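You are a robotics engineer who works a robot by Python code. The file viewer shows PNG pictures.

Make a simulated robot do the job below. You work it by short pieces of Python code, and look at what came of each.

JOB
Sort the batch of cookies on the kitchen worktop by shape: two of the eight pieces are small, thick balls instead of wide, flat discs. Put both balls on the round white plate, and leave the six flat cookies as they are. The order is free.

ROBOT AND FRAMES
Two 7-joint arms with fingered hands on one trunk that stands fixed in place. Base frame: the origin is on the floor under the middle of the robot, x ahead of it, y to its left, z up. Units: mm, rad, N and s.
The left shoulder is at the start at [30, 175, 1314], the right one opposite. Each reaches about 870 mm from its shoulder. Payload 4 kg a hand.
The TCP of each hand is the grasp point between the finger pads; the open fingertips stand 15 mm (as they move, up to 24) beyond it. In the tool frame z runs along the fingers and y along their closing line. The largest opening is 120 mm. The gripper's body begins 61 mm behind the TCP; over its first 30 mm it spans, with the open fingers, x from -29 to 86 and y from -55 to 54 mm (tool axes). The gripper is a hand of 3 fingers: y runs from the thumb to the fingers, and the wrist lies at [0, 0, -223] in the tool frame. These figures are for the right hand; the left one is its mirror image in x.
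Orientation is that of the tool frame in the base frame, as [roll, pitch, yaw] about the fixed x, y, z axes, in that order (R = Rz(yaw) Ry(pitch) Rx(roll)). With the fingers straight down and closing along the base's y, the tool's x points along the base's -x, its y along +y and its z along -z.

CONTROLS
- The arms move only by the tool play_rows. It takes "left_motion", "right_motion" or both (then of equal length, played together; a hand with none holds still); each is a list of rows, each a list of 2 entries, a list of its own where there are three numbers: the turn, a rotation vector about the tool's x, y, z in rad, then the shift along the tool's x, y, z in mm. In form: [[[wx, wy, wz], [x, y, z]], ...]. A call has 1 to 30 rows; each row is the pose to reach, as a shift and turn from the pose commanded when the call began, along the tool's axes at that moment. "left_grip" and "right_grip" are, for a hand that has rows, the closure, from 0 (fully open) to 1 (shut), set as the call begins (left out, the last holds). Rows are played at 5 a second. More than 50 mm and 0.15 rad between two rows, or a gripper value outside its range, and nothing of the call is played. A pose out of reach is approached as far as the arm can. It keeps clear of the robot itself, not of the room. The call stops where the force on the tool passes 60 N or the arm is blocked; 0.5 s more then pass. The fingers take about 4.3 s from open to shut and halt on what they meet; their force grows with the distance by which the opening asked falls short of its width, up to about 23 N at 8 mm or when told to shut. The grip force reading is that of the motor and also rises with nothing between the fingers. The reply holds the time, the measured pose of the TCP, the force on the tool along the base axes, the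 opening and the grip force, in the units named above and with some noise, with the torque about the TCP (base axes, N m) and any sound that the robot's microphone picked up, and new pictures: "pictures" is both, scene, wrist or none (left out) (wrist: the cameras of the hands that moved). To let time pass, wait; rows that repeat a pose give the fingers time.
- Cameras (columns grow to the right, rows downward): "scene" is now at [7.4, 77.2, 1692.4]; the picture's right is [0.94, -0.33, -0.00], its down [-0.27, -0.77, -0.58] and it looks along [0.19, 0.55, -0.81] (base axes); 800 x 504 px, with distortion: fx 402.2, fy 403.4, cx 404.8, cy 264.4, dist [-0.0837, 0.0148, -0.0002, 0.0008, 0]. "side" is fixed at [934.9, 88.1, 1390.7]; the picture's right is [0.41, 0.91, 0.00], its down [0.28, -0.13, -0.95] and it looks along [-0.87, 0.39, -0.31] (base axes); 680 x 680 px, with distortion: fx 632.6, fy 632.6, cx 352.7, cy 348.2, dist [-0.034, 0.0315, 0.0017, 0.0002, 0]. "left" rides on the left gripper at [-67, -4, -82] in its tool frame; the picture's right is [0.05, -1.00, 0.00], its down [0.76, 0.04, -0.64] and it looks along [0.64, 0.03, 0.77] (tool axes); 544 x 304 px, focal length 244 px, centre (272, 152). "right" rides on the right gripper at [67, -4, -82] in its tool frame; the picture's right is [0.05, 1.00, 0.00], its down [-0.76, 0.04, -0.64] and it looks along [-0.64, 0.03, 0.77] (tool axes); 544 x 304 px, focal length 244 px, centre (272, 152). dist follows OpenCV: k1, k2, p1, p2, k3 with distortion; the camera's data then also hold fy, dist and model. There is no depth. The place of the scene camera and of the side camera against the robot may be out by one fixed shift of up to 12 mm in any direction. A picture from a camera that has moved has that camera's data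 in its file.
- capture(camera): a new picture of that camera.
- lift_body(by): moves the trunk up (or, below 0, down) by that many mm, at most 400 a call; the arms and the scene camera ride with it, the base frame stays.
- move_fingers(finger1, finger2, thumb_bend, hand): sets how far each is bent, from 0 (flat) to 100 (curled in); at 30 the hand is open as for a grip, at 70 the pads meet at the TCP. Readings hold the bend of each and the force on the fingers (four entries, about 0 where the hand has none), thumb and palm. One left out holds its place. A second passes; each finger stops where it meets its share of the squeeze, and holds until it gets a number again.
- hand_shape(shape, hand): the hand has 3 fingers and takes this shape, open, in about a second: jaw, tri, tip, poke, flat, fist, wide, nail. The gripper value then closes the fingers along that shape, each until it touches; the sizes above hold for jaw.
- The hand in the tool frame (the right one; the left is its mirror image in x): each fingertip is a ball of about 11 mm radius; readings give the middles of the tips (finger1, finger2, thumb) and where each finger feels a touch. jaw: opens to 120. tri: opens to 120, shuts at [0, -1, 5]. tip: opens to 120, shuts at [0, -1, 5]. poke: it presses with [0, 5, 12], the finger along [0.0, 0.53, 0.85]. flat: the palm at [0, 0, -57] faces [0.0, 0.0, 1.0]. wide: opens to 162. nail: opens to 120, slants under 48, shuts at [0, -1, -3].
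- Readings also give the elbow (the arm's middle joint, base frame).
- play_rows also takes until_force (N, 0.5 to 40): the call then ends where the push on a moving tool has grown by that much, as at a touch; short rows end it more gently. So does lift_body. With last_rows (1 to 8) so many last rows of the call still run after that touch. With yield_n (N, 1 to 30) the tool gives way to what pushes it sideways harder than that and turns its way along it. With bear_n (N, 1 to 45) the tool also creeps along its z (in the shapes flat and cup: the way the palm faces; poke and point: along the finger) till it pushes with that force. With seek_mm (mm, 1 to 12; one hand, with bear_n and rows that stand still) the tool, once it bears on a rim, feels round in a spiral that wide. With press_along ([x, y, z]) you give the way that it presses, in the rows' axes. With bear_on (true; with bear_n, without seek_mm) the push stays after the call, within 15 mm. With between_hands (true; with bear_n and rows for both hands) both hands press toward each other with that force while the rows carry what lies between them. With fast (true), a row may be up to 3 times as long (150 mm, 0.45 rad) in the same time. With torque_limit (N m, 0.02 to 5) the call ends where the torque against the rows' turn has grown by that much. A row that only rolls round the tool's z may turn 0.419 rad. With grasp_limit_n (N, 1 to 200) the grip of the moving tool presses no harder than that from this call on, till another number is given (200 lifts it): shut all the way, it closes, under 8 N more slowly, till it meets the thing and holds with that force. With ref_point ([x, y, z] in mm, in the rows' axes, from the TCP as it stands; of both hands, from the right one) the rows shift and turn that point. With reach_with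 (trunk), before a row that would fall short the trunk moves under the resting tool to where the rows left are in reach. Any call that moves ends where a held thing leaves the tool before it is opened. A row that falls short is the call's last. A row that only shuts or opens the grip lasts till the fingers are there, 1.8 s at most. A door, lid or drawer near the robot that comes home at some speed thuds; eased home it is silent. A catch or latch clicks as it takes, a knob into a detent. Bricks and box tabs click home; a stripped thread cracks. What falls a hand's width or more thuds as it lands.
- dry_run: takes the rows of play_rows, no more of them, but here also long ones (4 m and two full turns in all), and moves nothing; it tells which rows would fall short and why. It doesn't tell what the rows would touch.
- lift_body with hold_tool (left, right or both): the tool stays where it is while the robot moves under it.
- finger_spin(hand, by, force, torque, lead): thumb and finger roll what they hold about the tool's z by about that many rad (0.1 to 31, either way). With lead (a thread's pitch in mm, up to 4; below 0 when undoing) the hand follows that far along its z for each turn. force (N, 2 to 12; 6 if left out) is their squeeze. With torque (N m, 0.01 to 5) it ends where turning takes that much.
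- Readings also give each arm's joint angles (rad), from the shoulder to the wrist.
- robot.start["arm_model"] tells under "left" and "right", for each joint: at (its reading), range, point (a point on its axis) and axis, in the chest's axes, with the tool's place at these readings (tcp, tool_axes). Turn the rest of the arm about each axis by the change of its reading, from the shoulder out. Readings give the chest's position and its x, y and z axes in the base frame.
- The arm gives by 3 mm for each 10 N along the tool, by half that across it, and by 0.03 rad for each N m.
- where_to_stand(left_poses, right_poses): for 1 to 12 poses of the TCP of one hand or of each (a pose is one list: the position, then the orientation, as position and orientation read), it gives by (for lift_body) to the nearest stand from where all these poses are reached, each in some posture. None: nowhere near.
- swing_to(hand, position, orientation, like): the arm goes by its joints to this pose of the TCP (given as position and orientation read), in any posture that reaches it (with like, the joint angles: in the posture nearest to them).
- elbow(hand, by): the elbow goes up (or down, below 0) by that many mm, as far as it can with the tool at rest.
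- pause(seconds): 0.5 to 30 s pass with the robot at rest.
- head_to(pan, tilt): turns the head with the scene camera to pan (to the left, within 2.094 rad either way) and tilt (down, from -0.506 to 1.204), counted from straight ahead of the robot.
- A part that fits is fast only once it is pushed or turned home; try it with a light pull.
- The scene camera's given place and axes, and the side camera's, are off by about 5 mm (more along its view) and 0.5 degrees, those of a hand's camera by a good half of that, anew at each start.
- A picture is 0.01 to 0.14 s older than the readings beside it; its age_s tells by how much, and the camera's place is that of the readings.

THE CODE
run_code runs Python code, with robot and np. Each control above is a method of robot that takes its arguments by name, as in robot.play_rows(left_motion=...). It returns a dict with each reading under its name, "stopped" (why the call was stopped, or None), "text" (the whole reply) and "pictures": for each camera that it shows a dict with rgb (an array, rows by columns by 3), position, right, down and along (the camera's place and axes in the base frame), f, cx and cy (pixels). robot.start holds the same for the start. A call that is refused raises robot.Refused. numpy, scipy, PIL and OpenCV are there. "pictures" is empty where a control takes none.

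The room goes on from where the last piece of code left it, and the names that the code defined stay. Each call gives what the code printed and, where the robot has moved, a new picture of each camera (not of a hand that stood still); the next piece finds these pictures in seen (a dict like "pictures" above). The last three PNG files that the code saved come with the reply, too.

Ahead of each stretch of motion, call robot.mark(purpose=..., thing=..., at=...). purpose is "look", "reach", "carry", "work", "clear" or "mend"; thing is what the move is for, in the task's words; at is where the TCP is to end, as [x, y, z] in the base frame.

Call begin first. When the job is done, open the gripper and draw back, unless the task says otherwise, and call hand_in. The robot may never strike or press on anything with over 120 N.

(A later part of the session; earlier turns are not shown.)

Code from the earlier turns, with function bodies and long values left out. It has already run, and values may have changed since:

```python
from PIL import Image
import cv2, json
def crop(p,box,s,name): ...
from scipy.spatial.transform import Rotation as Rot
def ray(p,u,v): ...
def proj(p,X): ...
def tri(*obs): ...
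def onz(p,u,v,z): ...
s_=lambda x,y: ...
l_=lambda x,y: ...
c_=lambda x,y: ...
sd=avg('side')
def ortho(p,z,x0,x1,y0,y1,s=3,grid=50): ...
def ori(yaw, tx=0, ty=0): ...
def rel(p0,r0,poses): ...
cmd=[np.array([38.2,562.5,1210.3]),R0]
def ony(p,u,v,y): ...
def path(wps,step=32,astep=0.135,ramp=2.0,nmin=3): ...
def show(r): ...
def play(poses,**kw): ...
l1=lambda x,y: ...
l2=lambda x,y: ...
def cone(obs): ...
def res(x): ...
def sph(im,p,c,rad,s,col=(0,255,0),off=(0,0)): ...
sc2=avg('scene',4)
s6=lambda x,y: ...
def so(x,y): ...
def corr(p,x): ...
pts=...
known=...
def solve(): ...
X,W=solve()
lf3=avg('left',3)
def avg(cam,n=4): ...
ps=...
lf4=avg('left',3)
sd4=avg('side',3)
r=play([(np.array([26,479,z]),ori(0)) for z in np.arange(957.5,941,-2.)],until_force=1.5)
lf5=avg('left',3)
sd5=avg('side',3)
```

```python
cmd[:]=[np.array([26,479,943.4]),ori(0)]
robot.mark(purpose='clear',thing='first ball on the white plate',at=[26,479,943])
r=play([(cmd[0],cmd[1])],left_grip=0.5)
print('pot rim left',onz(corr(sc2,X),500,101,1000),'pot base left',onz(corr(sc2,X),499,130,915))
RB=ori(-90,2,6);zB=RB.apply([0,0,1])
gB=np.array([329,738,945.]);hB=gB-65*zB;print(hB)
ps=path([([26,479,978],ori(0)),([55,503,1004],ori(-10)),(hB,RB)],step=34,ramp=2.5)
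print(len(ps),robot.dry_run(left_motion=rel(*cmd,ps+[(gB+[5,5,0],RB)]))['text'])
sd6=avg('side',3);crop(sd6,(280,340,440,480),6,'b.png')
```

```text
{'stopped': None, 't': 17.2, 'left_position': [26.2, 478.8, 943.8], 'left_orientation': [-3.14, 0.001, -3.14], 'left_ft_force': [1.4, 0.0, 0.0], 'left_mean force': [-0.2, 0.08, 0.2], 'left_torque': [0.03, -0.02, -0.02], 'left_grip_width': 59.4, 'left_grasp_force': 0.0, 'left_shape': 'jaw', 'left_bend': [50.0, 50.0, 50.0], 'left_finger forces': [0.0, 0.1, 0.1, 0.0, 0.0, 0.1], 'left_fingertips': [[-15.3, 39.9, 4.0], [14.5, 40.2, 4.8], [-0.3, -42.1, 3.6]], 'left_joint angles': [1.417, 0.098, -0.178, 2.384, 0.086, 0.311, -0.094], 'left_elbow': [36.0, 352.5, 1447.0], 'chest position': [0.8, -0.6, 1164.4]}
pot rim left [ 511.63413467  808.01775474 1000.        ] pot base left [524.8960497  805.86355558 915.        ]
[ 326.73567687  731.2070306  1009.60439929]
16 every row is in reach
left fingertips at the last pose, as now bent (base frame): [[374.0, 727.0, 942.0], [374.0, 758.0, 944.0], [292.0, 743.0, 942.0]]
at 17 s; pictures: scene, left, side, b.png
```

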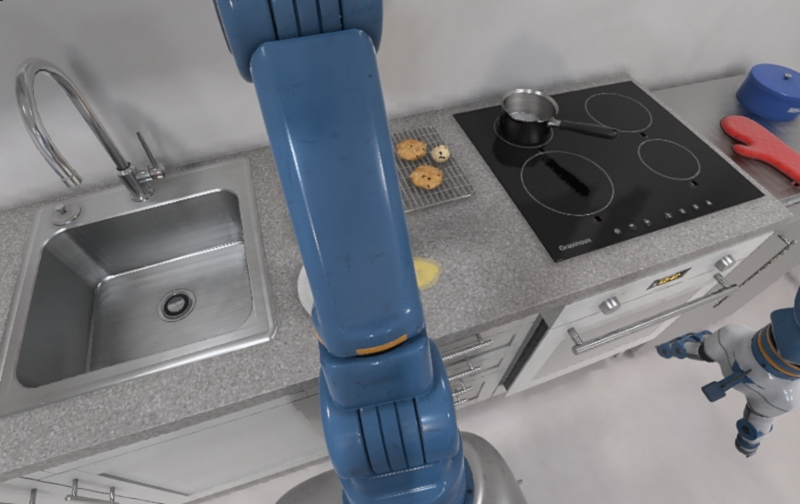

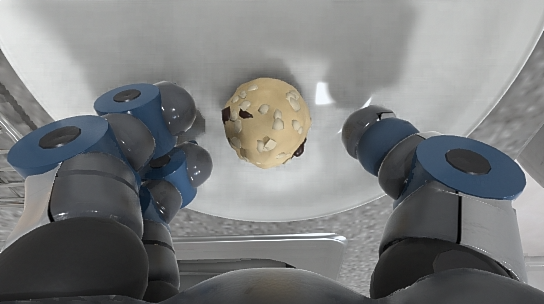

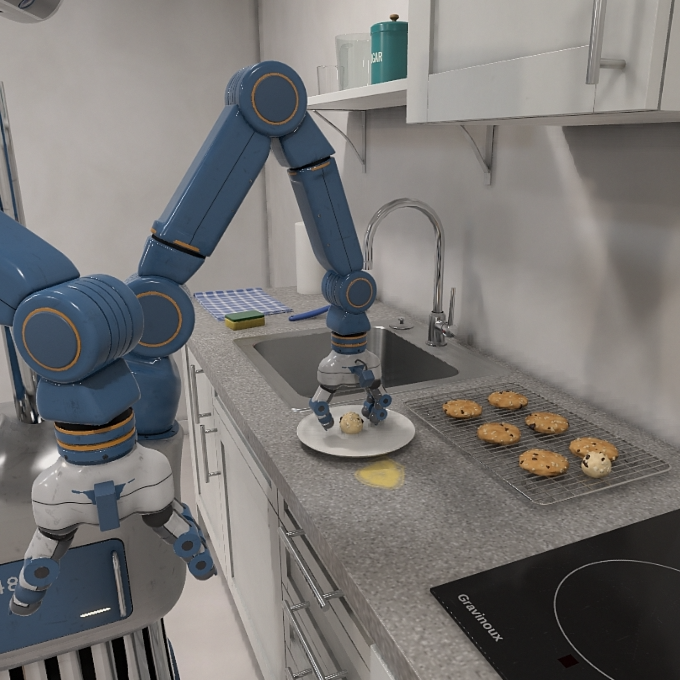

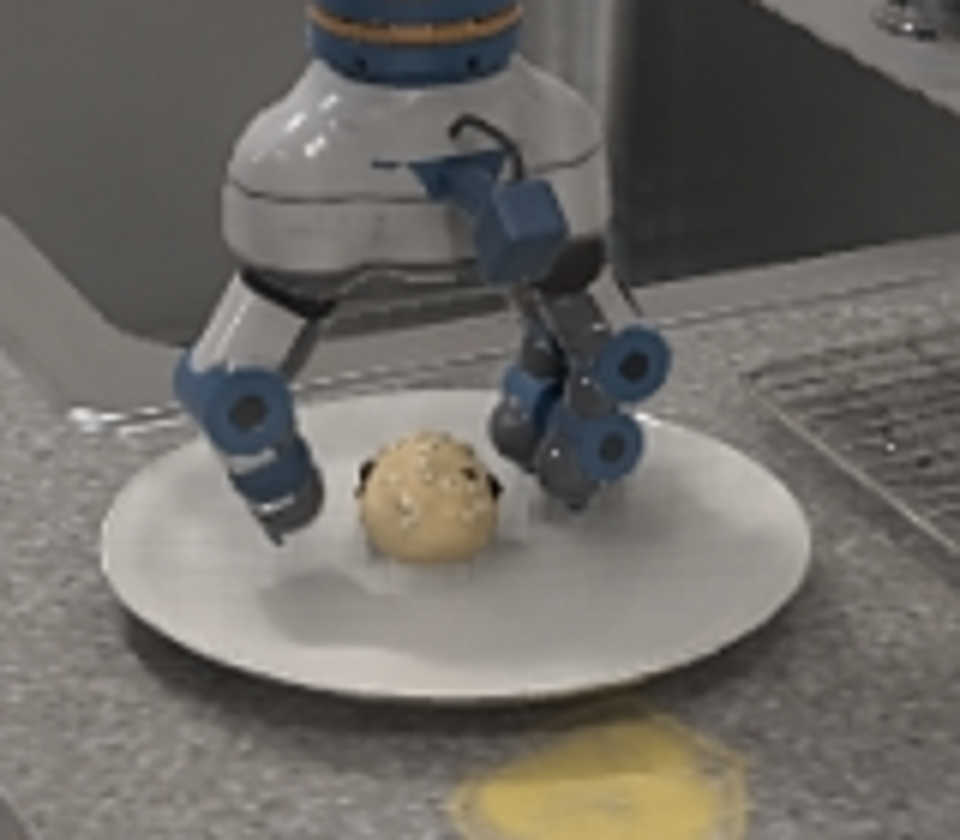

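```python
robot.mark(purpose='reach',thing='ball at the hob end of the rack',at=gB.tolist())
r=play(ps)
lf7=avg('left',4);sd7=avg('side',4);sc7=avg('scene',4)
Rm=Rot.from_euler('xyz',r['left_orientation']);tips7=np.array(r['left_position'])+Rm.apply(r['left_fingertips'])
im=cv2.resize(lf7['rgb'],None,fx=2.5,fy=2.5,interpolation=cv2.INTER_CUBIC)
sph(im,corr(lf7,X),W['B'],20.8,2.5);Image.fromarray(im).save('a.png')
im=cv2.resize(sd7['rgb'][360:510,510:680],None,fx=6,fy=6,interpolation=cv2.INTER_CUBIC)
for t in tips7: sph(im,corr(sd7,X),t,11,6,off=(510,360))
sph(im,corr(sd7,X),W['B'],20.8,6,off=(510,360));Image.fromarray(im).save('b.png')
```

```text
{'stopped': None, 't': 20.9, 'left_position': [326.5, 731.5, 1010.9], 'left_orientation': [3.106, -0.103, 1.575], 'left_ft_force': [-0.1, -0.3, -0.3], 'left_torque': [0.04, -0.03, 0.03], 'left_grip_width': 59.5, 'left_grasp_force': 0.0, 'left_shape': 'jaw', 'left_bend': [50.0, 50.0, 50.0], 'left_finger forces': [0.0, 0.0, 0.0, 0.0, 0.0, 0.0], 'left_fingertips': [[-16.0, 40.7, 3.8], [14.5, 40.2, 4.8], [-0.3, -42.1, 3.6]], 'left_joint angles': [1.086, 0.735, 0.134, 0.88, -0.326, 1.141, -0.932], 'left_elbow': [147.7, 456.1, 1299.6], 'chest position': [0.7, -0.6, 1164.4]}
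at 21 s; pictures: scene, left, side, a.png, b.png
```

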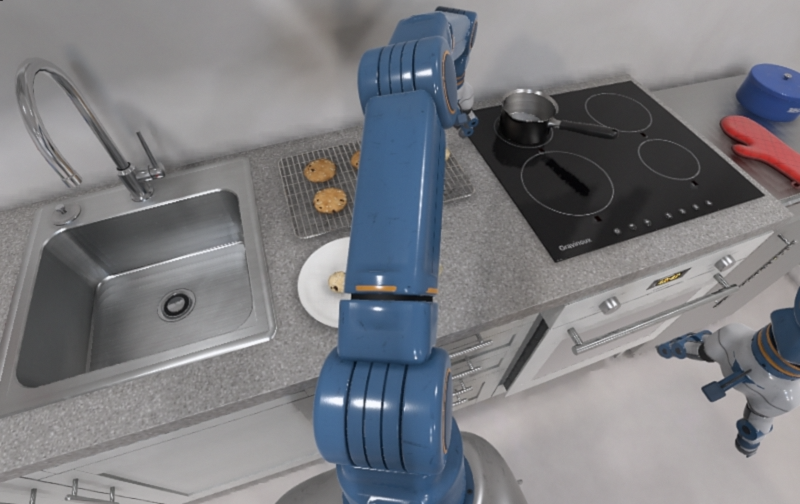

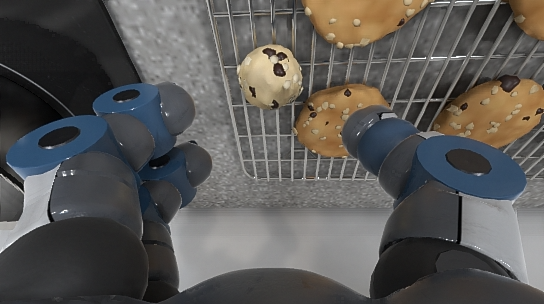

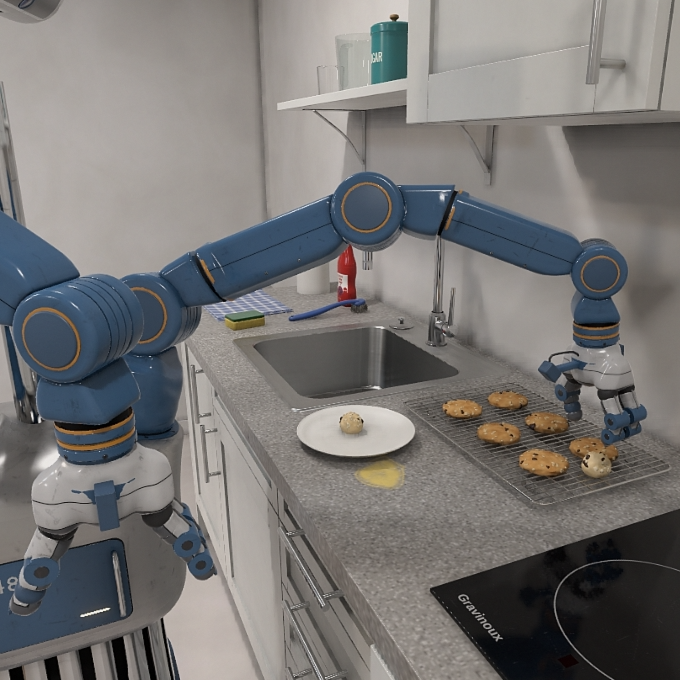

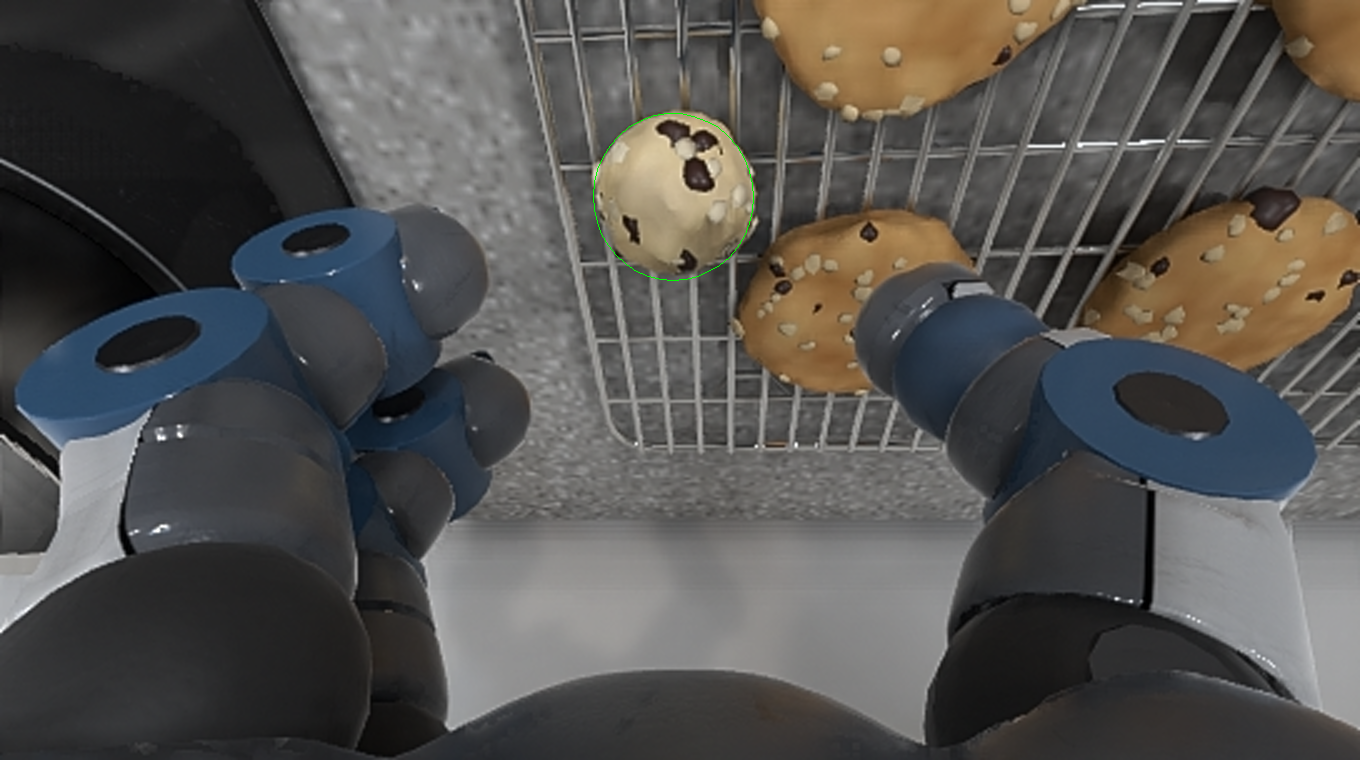

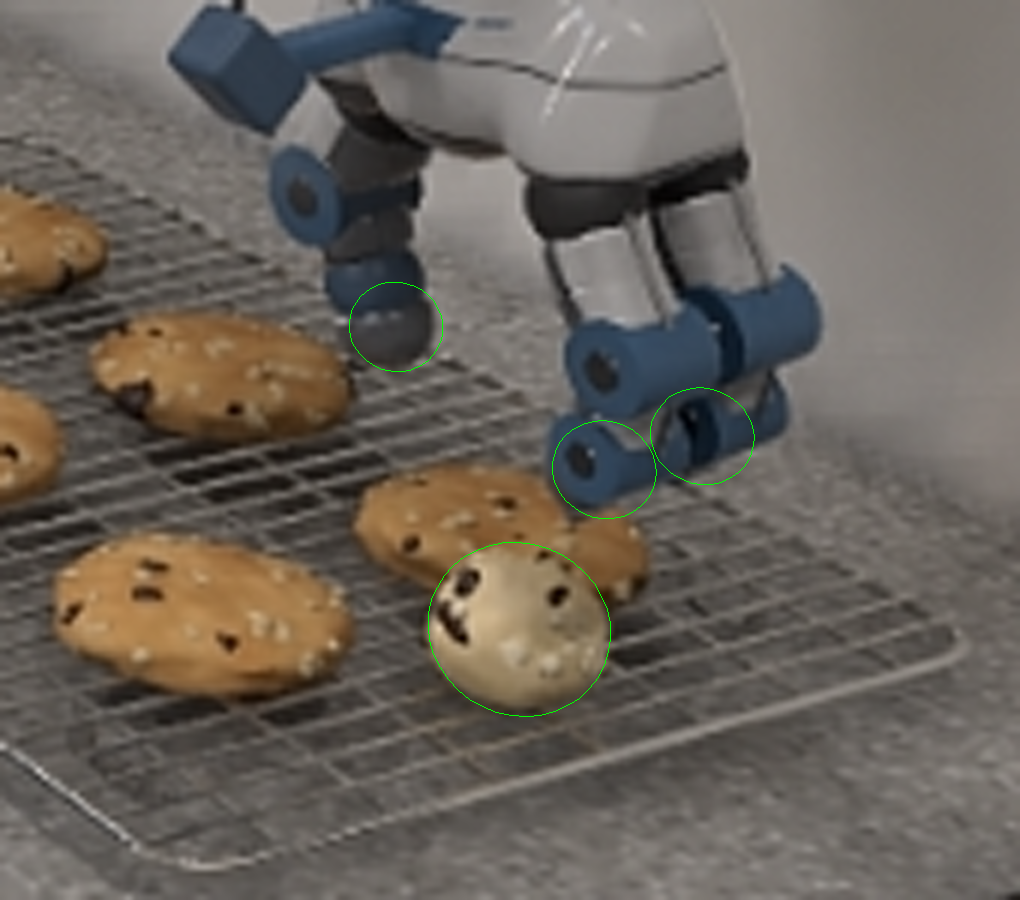

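```python
l7=lambda x,y:(lf7,x/2.5-.5,y/2.5-.5); l3=lambda x,y:(lf3,x/2.5-.5,y/2.5-.5); s7=lambda x,y:(sd,510+x/6-.5,360+y/6-.5)
pts['A'].append((lf3,266.5,135.5));pts['c1a'].append(l3(774,505));pts['c1b'].append(l3(772,552))
pts['B']=[s7(520,628),c_(284,300),(sc2,440.5,153.5),l7(675,198)]
pts.update({'Bc1':[l7(698,174),s7(466,582)],'Bc2':[l7(631,228),s7(558,595)],'c6a':[l7(869,232),s7(411,544)],'c4a':[l7(1273,207),s7(133,398)],'c4b':[l7(1160,266),s7(235,409)],'rc3':[l7(620,438),s7(962,642)]})
known.append((tips7[2],s7(390,321),.8))
X,W=solve()
Image.fromarray(ortho(corr(lf7,X),931,220,400,680,830,5,20)).save('a.png')
```

```text
cams [-0.14  4.27  0.88  0.14  0.36 -0.21 -0.6   1.41 -0.35 -0.26 -0.05  0.12
 -0.32  0.39 -8.43 -0.17  0.08  0.29 -1.3  -8.26  0.73] 
plate [ 51.9 478.9 931.6  99.8] rms 1.02
A [ 12.  739.9 941.2] [0.9 0.7 1.3]
Achip [ 26.  730.1 947.9] [0.7 0.7 1.2]
Achip2 [ 22.2 721.6 946.7] [1.2 1.5 1.9]
c1a [ 33.2 688.5 938.6] [0.7 0.6 1.1]
c1b [ 34.1 667.4 937. ] [0.7 0.7 1.1]
c3a [140.2 699.5 933.7] [1.1 1.2 1.4]
c3b [164.7 695.4 936.2] [1.2 1.3 1.3]
c3c [183.2 693.5 934. ] [1.2 1.3 1.3]
rc [-27.6 615.3 923.8] [1.7 1.3 2.5]
B [330.3 738.  942.9] [0.7 1.3 1.9]
c5 [276.2 687.4 931.7] [1.6 1.8 2. ]
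rc2 [356.9 614.2 923. ] [2.4 2.9 3. ]
hob [432.7 397.8 913.5] [2.6 2.8 3. ]
Bc1 [323.9 725.3 955.1] [0.8 1.2 1.9]
Bc2 [340.5 737.8 956.9] [0.7 1.3 1.8]
c6a [277.2 753.3 937.3] [1.3 1.9 2.4]
c4a [168.5 751.7 932.9] [4.2 3.  3.7]
c4b [191.  768.5 935.5] [3.6 3.3 3.6]
rc3 [360.6 856.4 926.8] [1.4 3.3 2.8]
at 21 s; pictures: a.png
```

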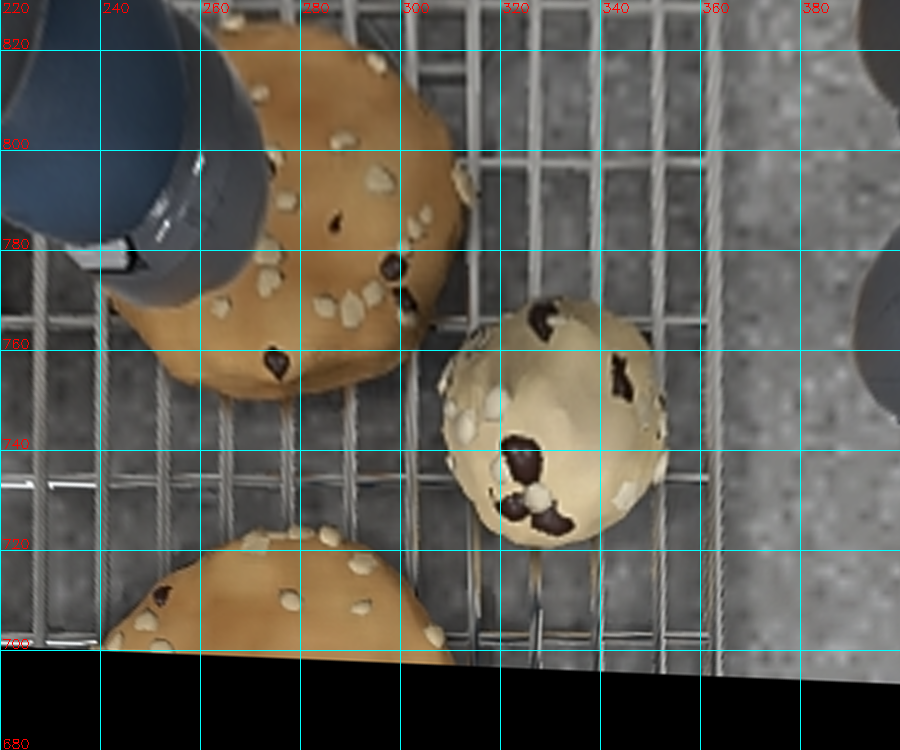

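```python
gB=np.array([328.3,737.0,942.5])
robot.mark(purpose='reach',thing='ball at the hob end of the rack',at=gB.tolist())
r=play(path([(gB+[0,-0.5,28],RB),(gB,RB)],step=14))
lf8=avg('left',3);sd8=avg('side',3)
crop(lf8,(0,0,544,304),2.5,'a.png');crop(sd8,(510,370,680,520),6,'b.png')
```

```text
{'stopped': None, 't': 22.6, 'left_position': [326.7, 735.1, 947.0], 'left_orientation': [3.114, -0.106, 1.574], 'left_ft_force': [-0.1, -0.2, 8.0], 'left_torque': [-0.03, 0.34, -0.05], 'left_grip_width': 59.5, 'left_grasp_force': 0.0, 'left_shape': 'jaw', 'left_bend': [50.0, 50.0, 50.0], 'left_finger forces': [0.1, 0.0, 0.0, 0.0, 7.4, 0.0], 'left_fingertips': [[-16.0, 40.7, 3.8], [14.5, 40.2, 4.8], [-0.1, -40.4, 3.4]], 'left_touch': [None, None, [-7.2, -44.2, 17.2]], 'left_joint angles': [1.096, 0.848, 0.115, 0.86, -0.333, 1.044, -0.929], 'left_elbow': [158.2, 466.7, 1264.0], 'chest position': [-0.1, 1.0, 1163.6]}
at 23 s; pictures: scene, left, side, a.png, b.png
```

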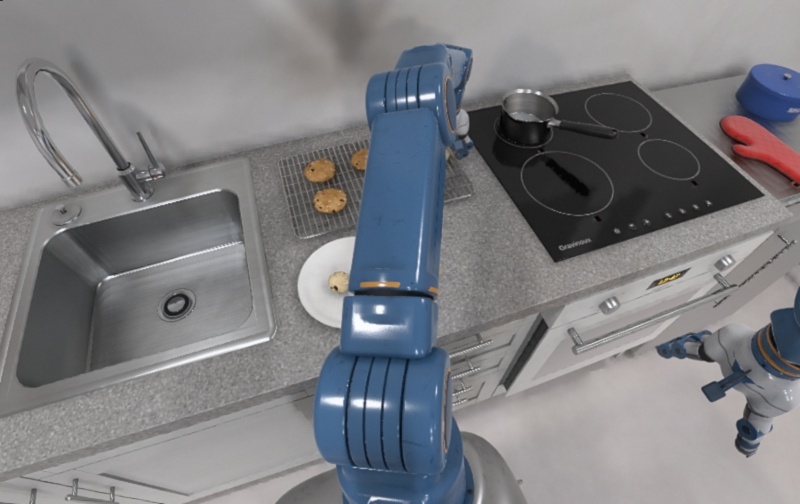

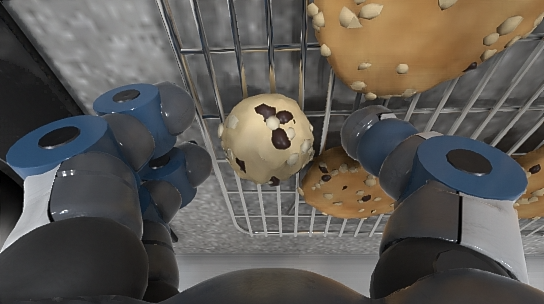

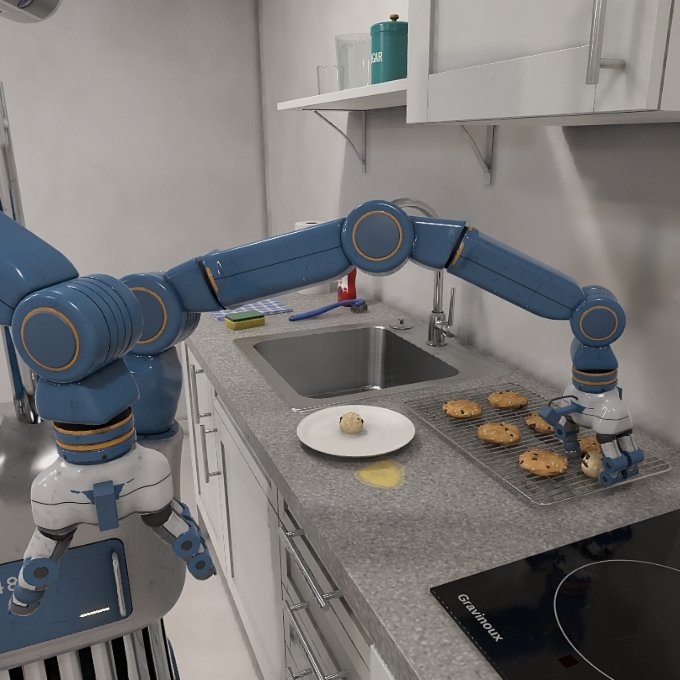

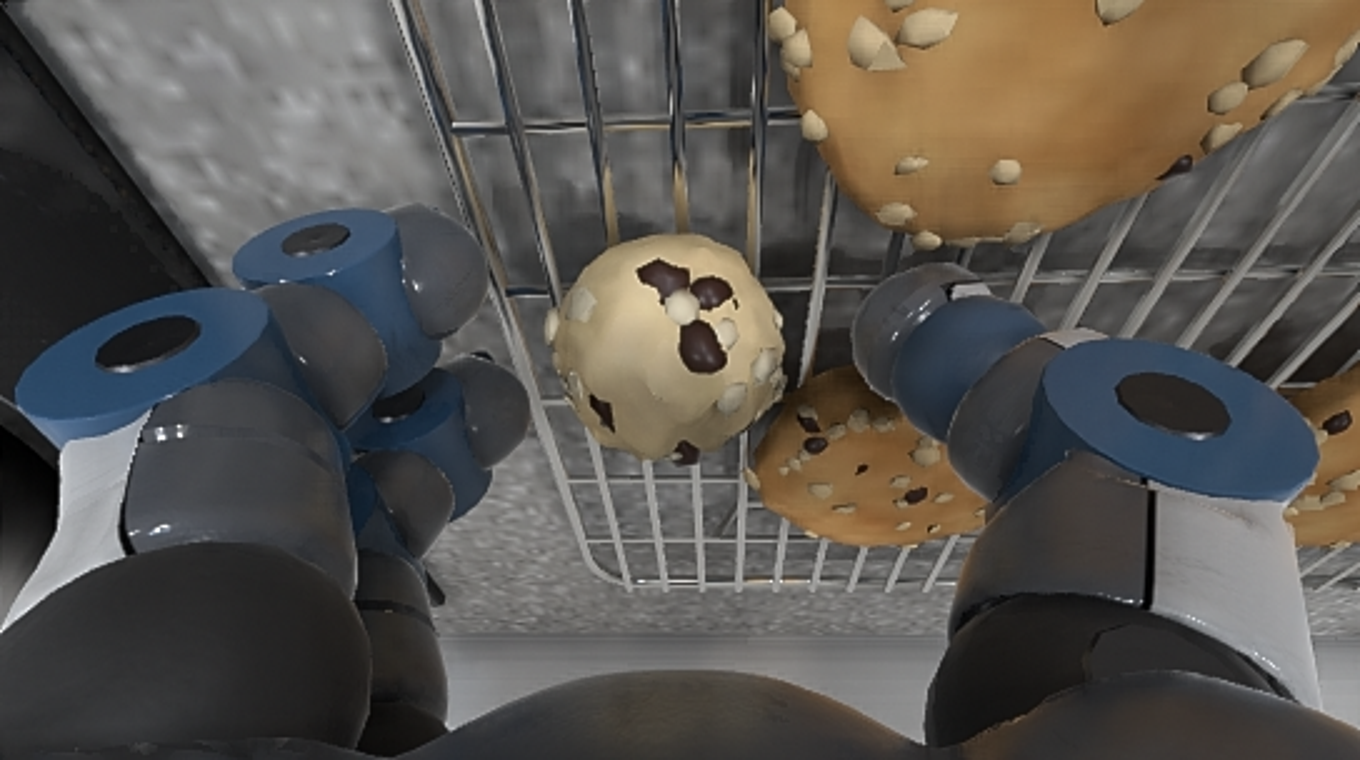

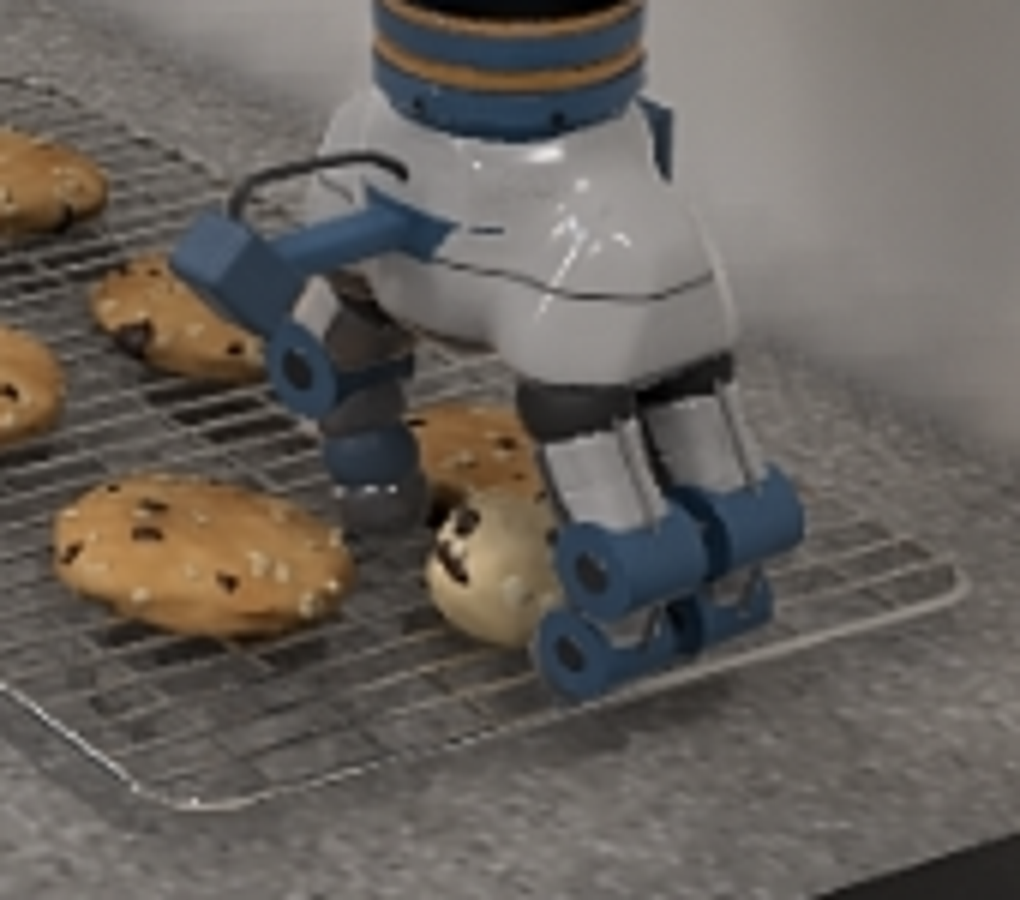

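```python
RB2=ori(-90,0.5,2);gB=np.array([327.8,737.3,946.2])
ps=[((cmd[0]+gB)/2+[0,0,1],ori(-90,1.2,4)),(gB,RB2)]
t=robot.dry_run(left_motion=rel(*cmd,ps+[(gB+[0,0,35],RB2)]))['text'];print(t)
if t.startswith('every row'):
    robot.mark(purpose='mend',thing='ease the thumb off the rack at the second ball',at=gB.tolist())
    r=play(ps)
    lf9=avg('left',3);sd9=avg('side',3)
    crop(lf9,(0,0,544,304),2.5,'a.png');crop(sd9,(510,370,680,520),6,'b.png')
```

```text
every row is in reach
left fingertips at the last pose, as now bent (base frame): [[369.0, 721.0, 978.0], [368.0, 752.0, 978.0], [287.0, 737.0, 979.0]]
{'stopped': None, 't': 23.4, 'left_position': [327.8, 736.5, 946.5], 'left_orientation': [3.137, -0.037, 1.571], 'left_ft_force': [-0.2, 0.1, -0.6], 'left_torque': [0.02, -0.01, 0.02], 'left_grip_width': 60.2, 'left_grasp_force': 0.0, 'left_shape': 'jaw', 'left_bend': [50.0, 50.0, 50.0], 'left_finger forces': [0.0, 0.0, 0.0, 0.0, 0.1, 0.0], 'left_fingertips': [[-16.0, 40.7, 3.8], [14.5, 40.2, 4.8], [-0.6, -42.7, 3.9]], 'left_joint angles': [1.094, 0.932, 0.127, 0.674, -0.312, 1.211, -0.974], 'left_elbow': [169.0, 474.4, 1237.4], 'chest position': [-0.5, 0.5, 1163.6]}
at 23 s; pictures: scene, left, side, a.png, b.png
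```

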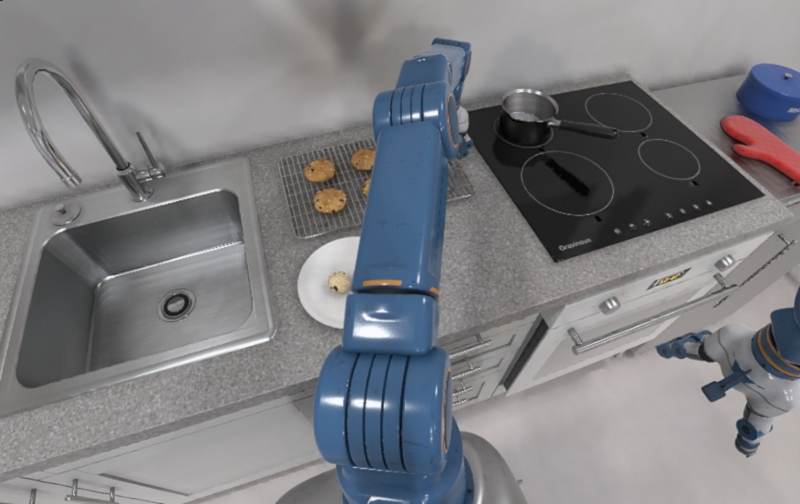

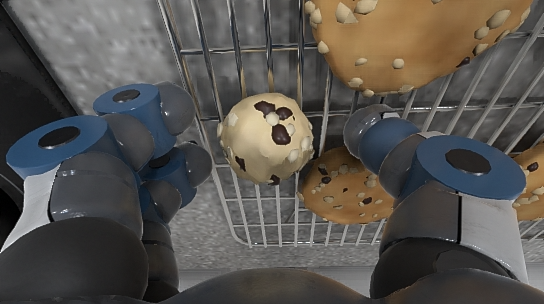

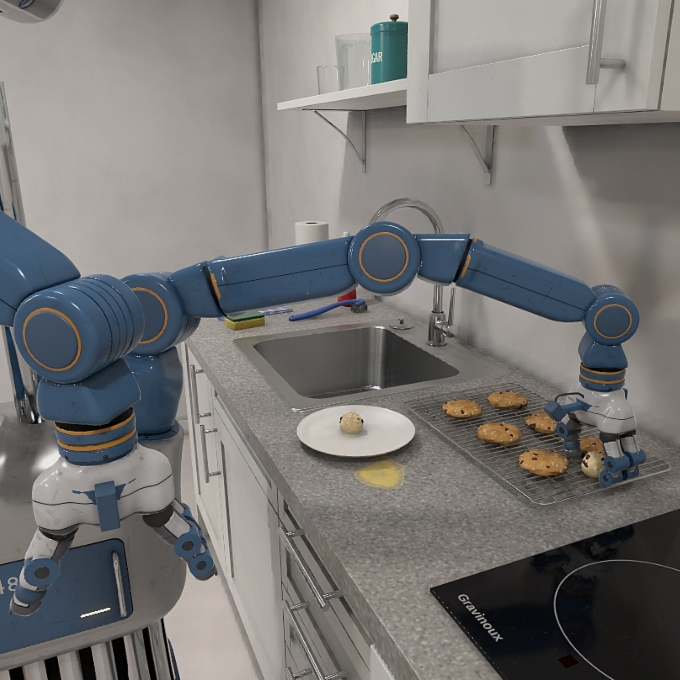

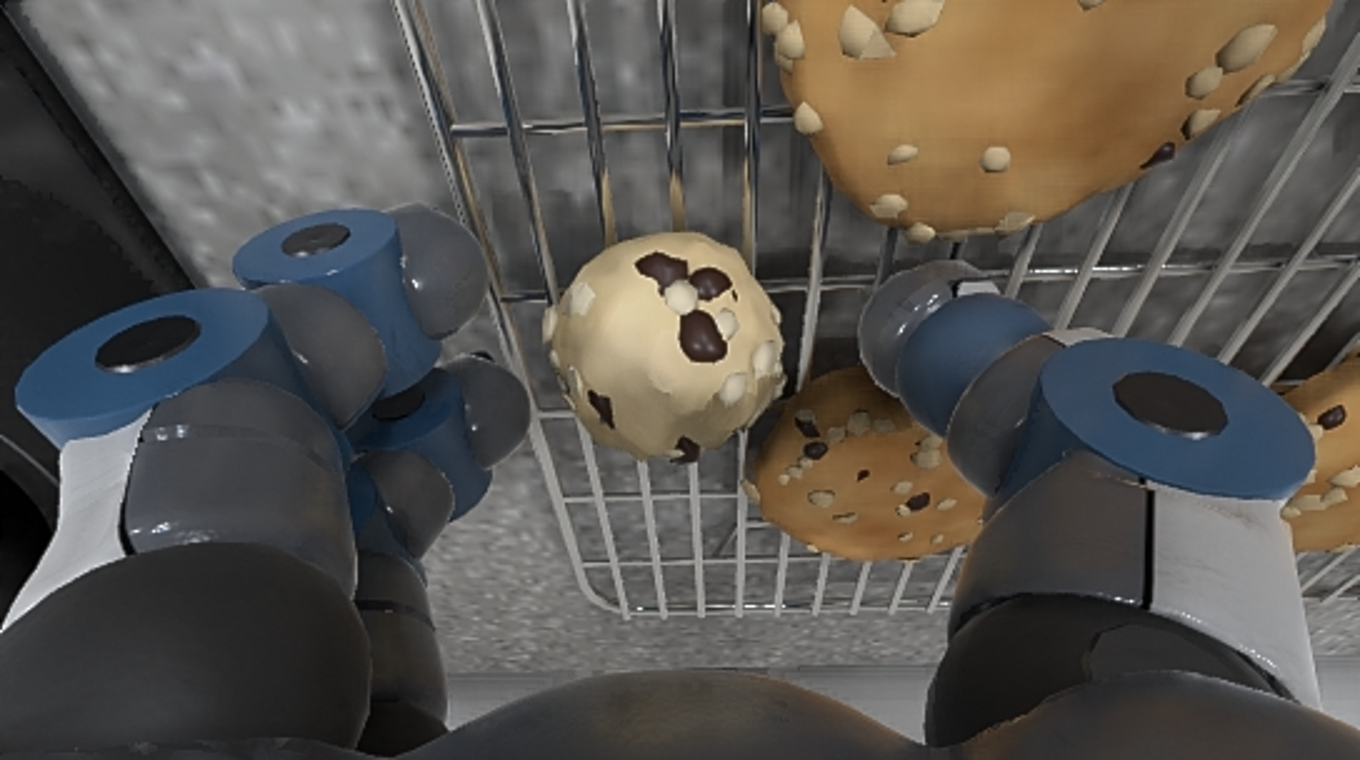

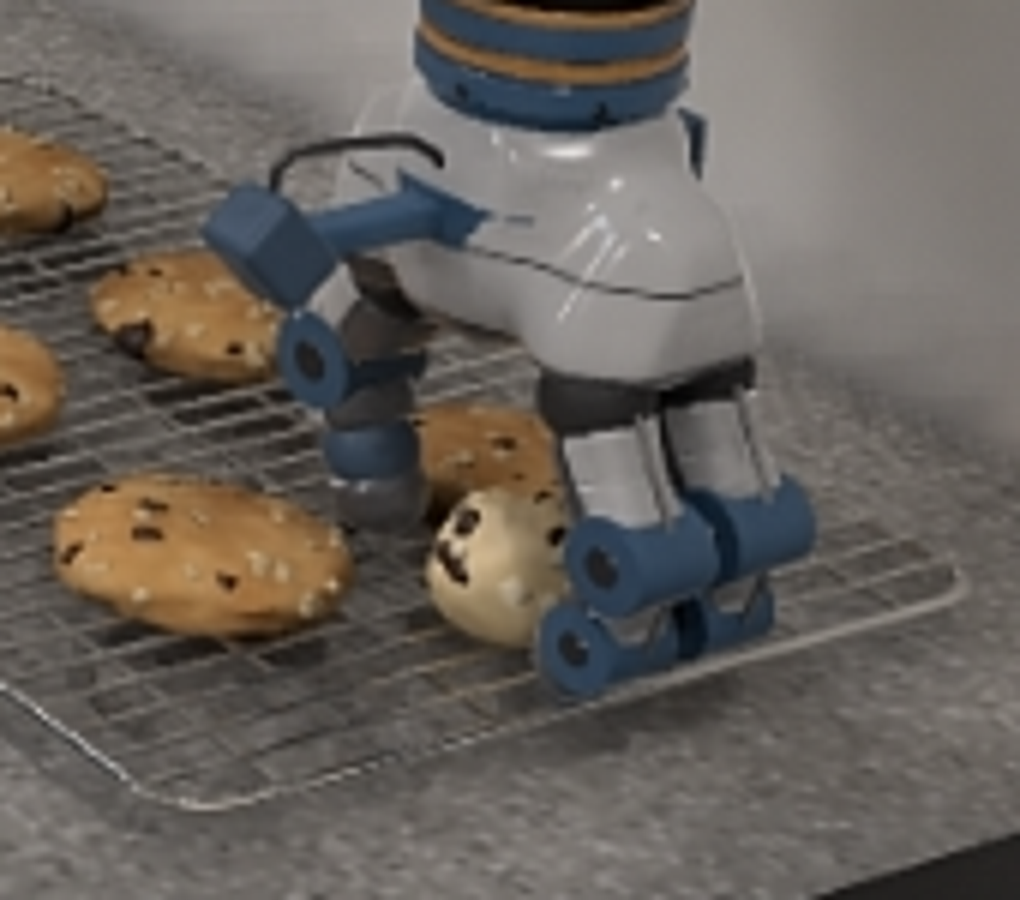

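```python
gB=np.array([327.9,738.0,946.6])
robot.mark(purpose='reach',thing='ball at the hob end of the rack',at=gB.tolist())
r=play([(gB,RB2)]*8,left_grip=1.0,grasp_limit_n=5)
lf10=avg('left',2)
crop(lf10,(0,0,544,304),2.5,'a.png')
```

```text
{'stopped': None, 't': 27.1, 'left_position': [329.0, 737.6, 949.0], 'left_orientation': [3.136, -0.037, 1.571], 'left_ft_force': [0.0, 0.0, -0.6], 'left_mean force': [0.05, -0.16, 0.72], 'left_torque': [0.0, 0.01, 0.02], 'left_grip_width': 30.8, 'left_grasp_force': 3.2, 'left_shape': 'jaw', 'left_bend': [63.0, 61.0, 58.0], 'left_finger forces': [1.2, 1.1, 0.1, 0.0, 1.8, 0.1], 'left_fingertips': [[-15.7, 21.4, 3.9], [14.7, 23.2, 4.8], [0.4, -29.1, 3.2]], 'left_touch': [[-10.4, 14.0, 8.5], [10.4, 17.0, 7.2], [0.4, -19.1, 6.8]], 'left_joint angles': [1.094, 0.932, 0.129, 0.674, -0.312, 1.211, -0.974], 'left_elbow': [169.0, 474.4, 1237.4], 'chest position': [-0.6, 0.2, 1163.7]}
at 27 s; pictures: scene, left, side, a.png
```

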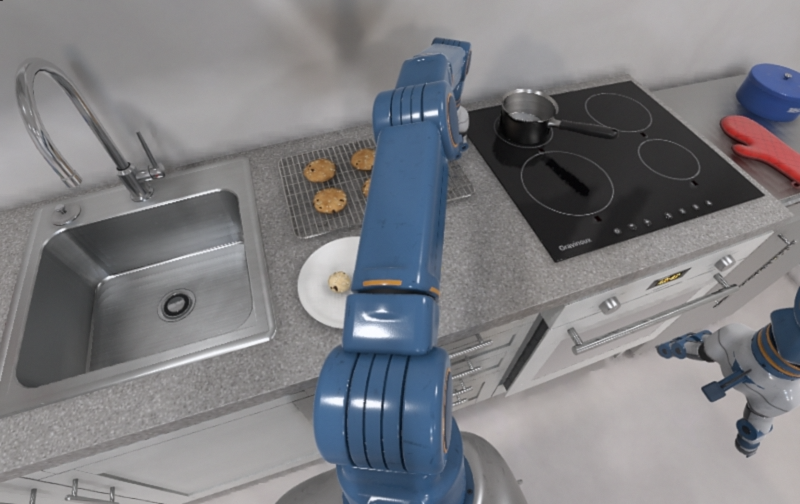

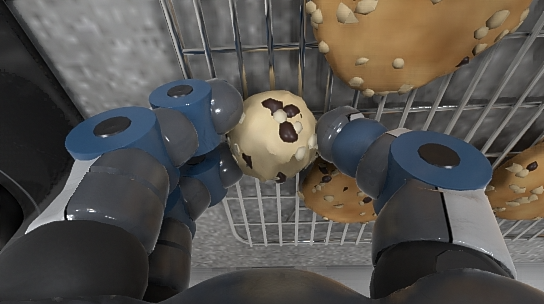

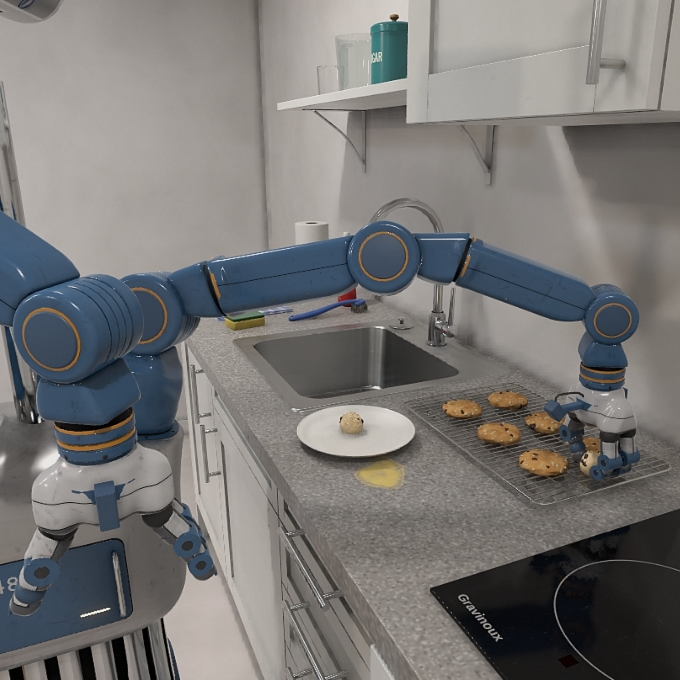

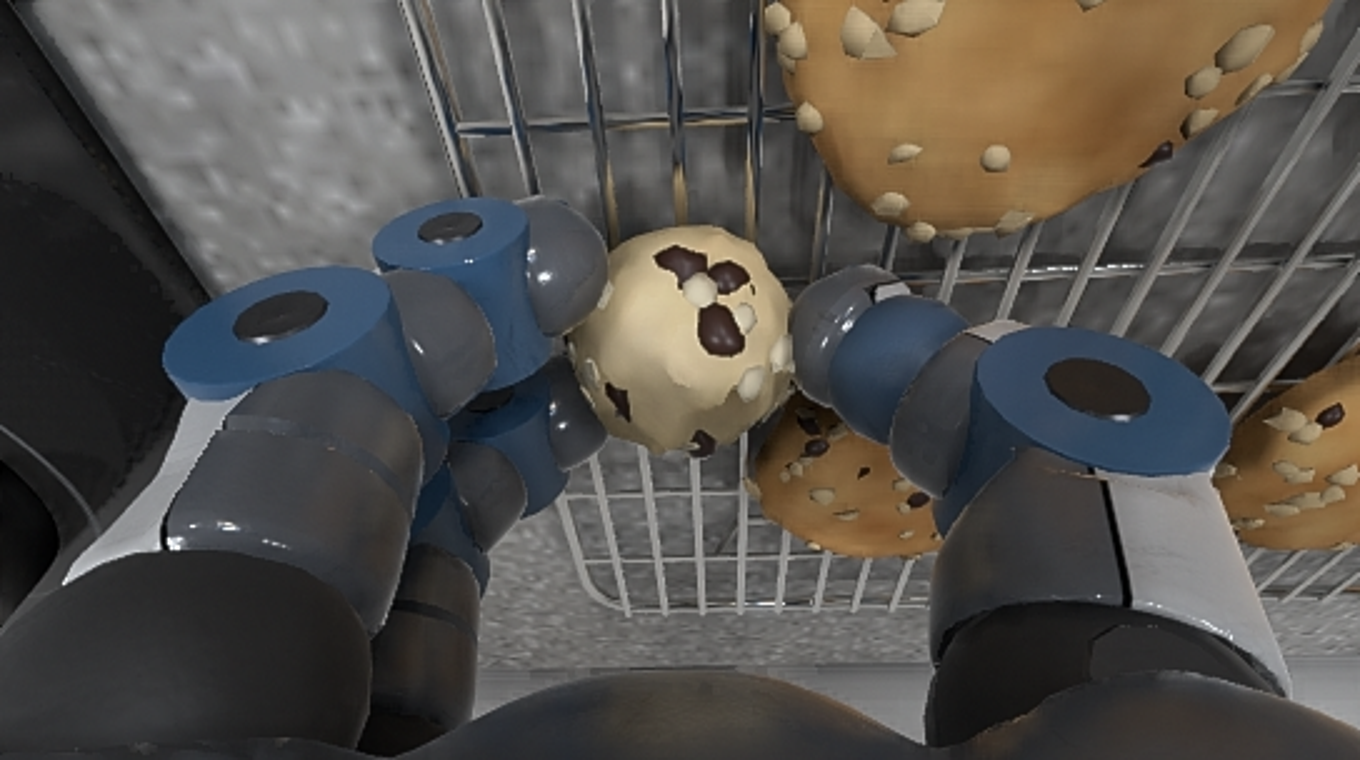

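```python
robot.mark(purpose='carry',thing='second ball to the white plate',at=[82,481,940])
r=play(path([([327.9,736,977],ori(-90,1,4))],step=14,ramp=1.5))
lf11=avg('left',2);sd11=avg('side',2)
crop(lf11,(0,0,544,304),2.5,'a.png');crop(sd11,(510,370,680,520),6,'b.png')
```

```text
{'stopped': 'stopped in row 4 (left hand): the held thing left the tool; the commanded pose is now the measured one', 't': 28.1, 'left_position': [327.9, 734.0, 974.7], 'left_orientation': [3.125, -0.068, 1.571], 'left_ft_force': [-0.2, 0.1, -0.3], 'left_torque': [-0.03, 0.01, 0.03], 'left_grip_width': 24.3, 'left_grasp_force': 0.1, 'left_shape': 'jaw', 'left_bend': [65.0, 63.0, 60.0], 'left_finger forces': [0.0, 0.0, 0.1, 0.1, 0.1, 0.0], 'left_fingertips': [[-14.8, 19.0, 4.2], [14.8, 21.2, 5.7], [0.1, -26.0, 2.3]], 'left_joint angles': [1.087, 0.843, 0.124, 0.773, -0.316, 1.171, -0.955], 'left_elbow': [162.2, 469.5, 1267.8], 'chest position': [-0.7, 0.1, 1163.7]}
at 29 s; pictures: scene, left, side, a.png, b.png
```

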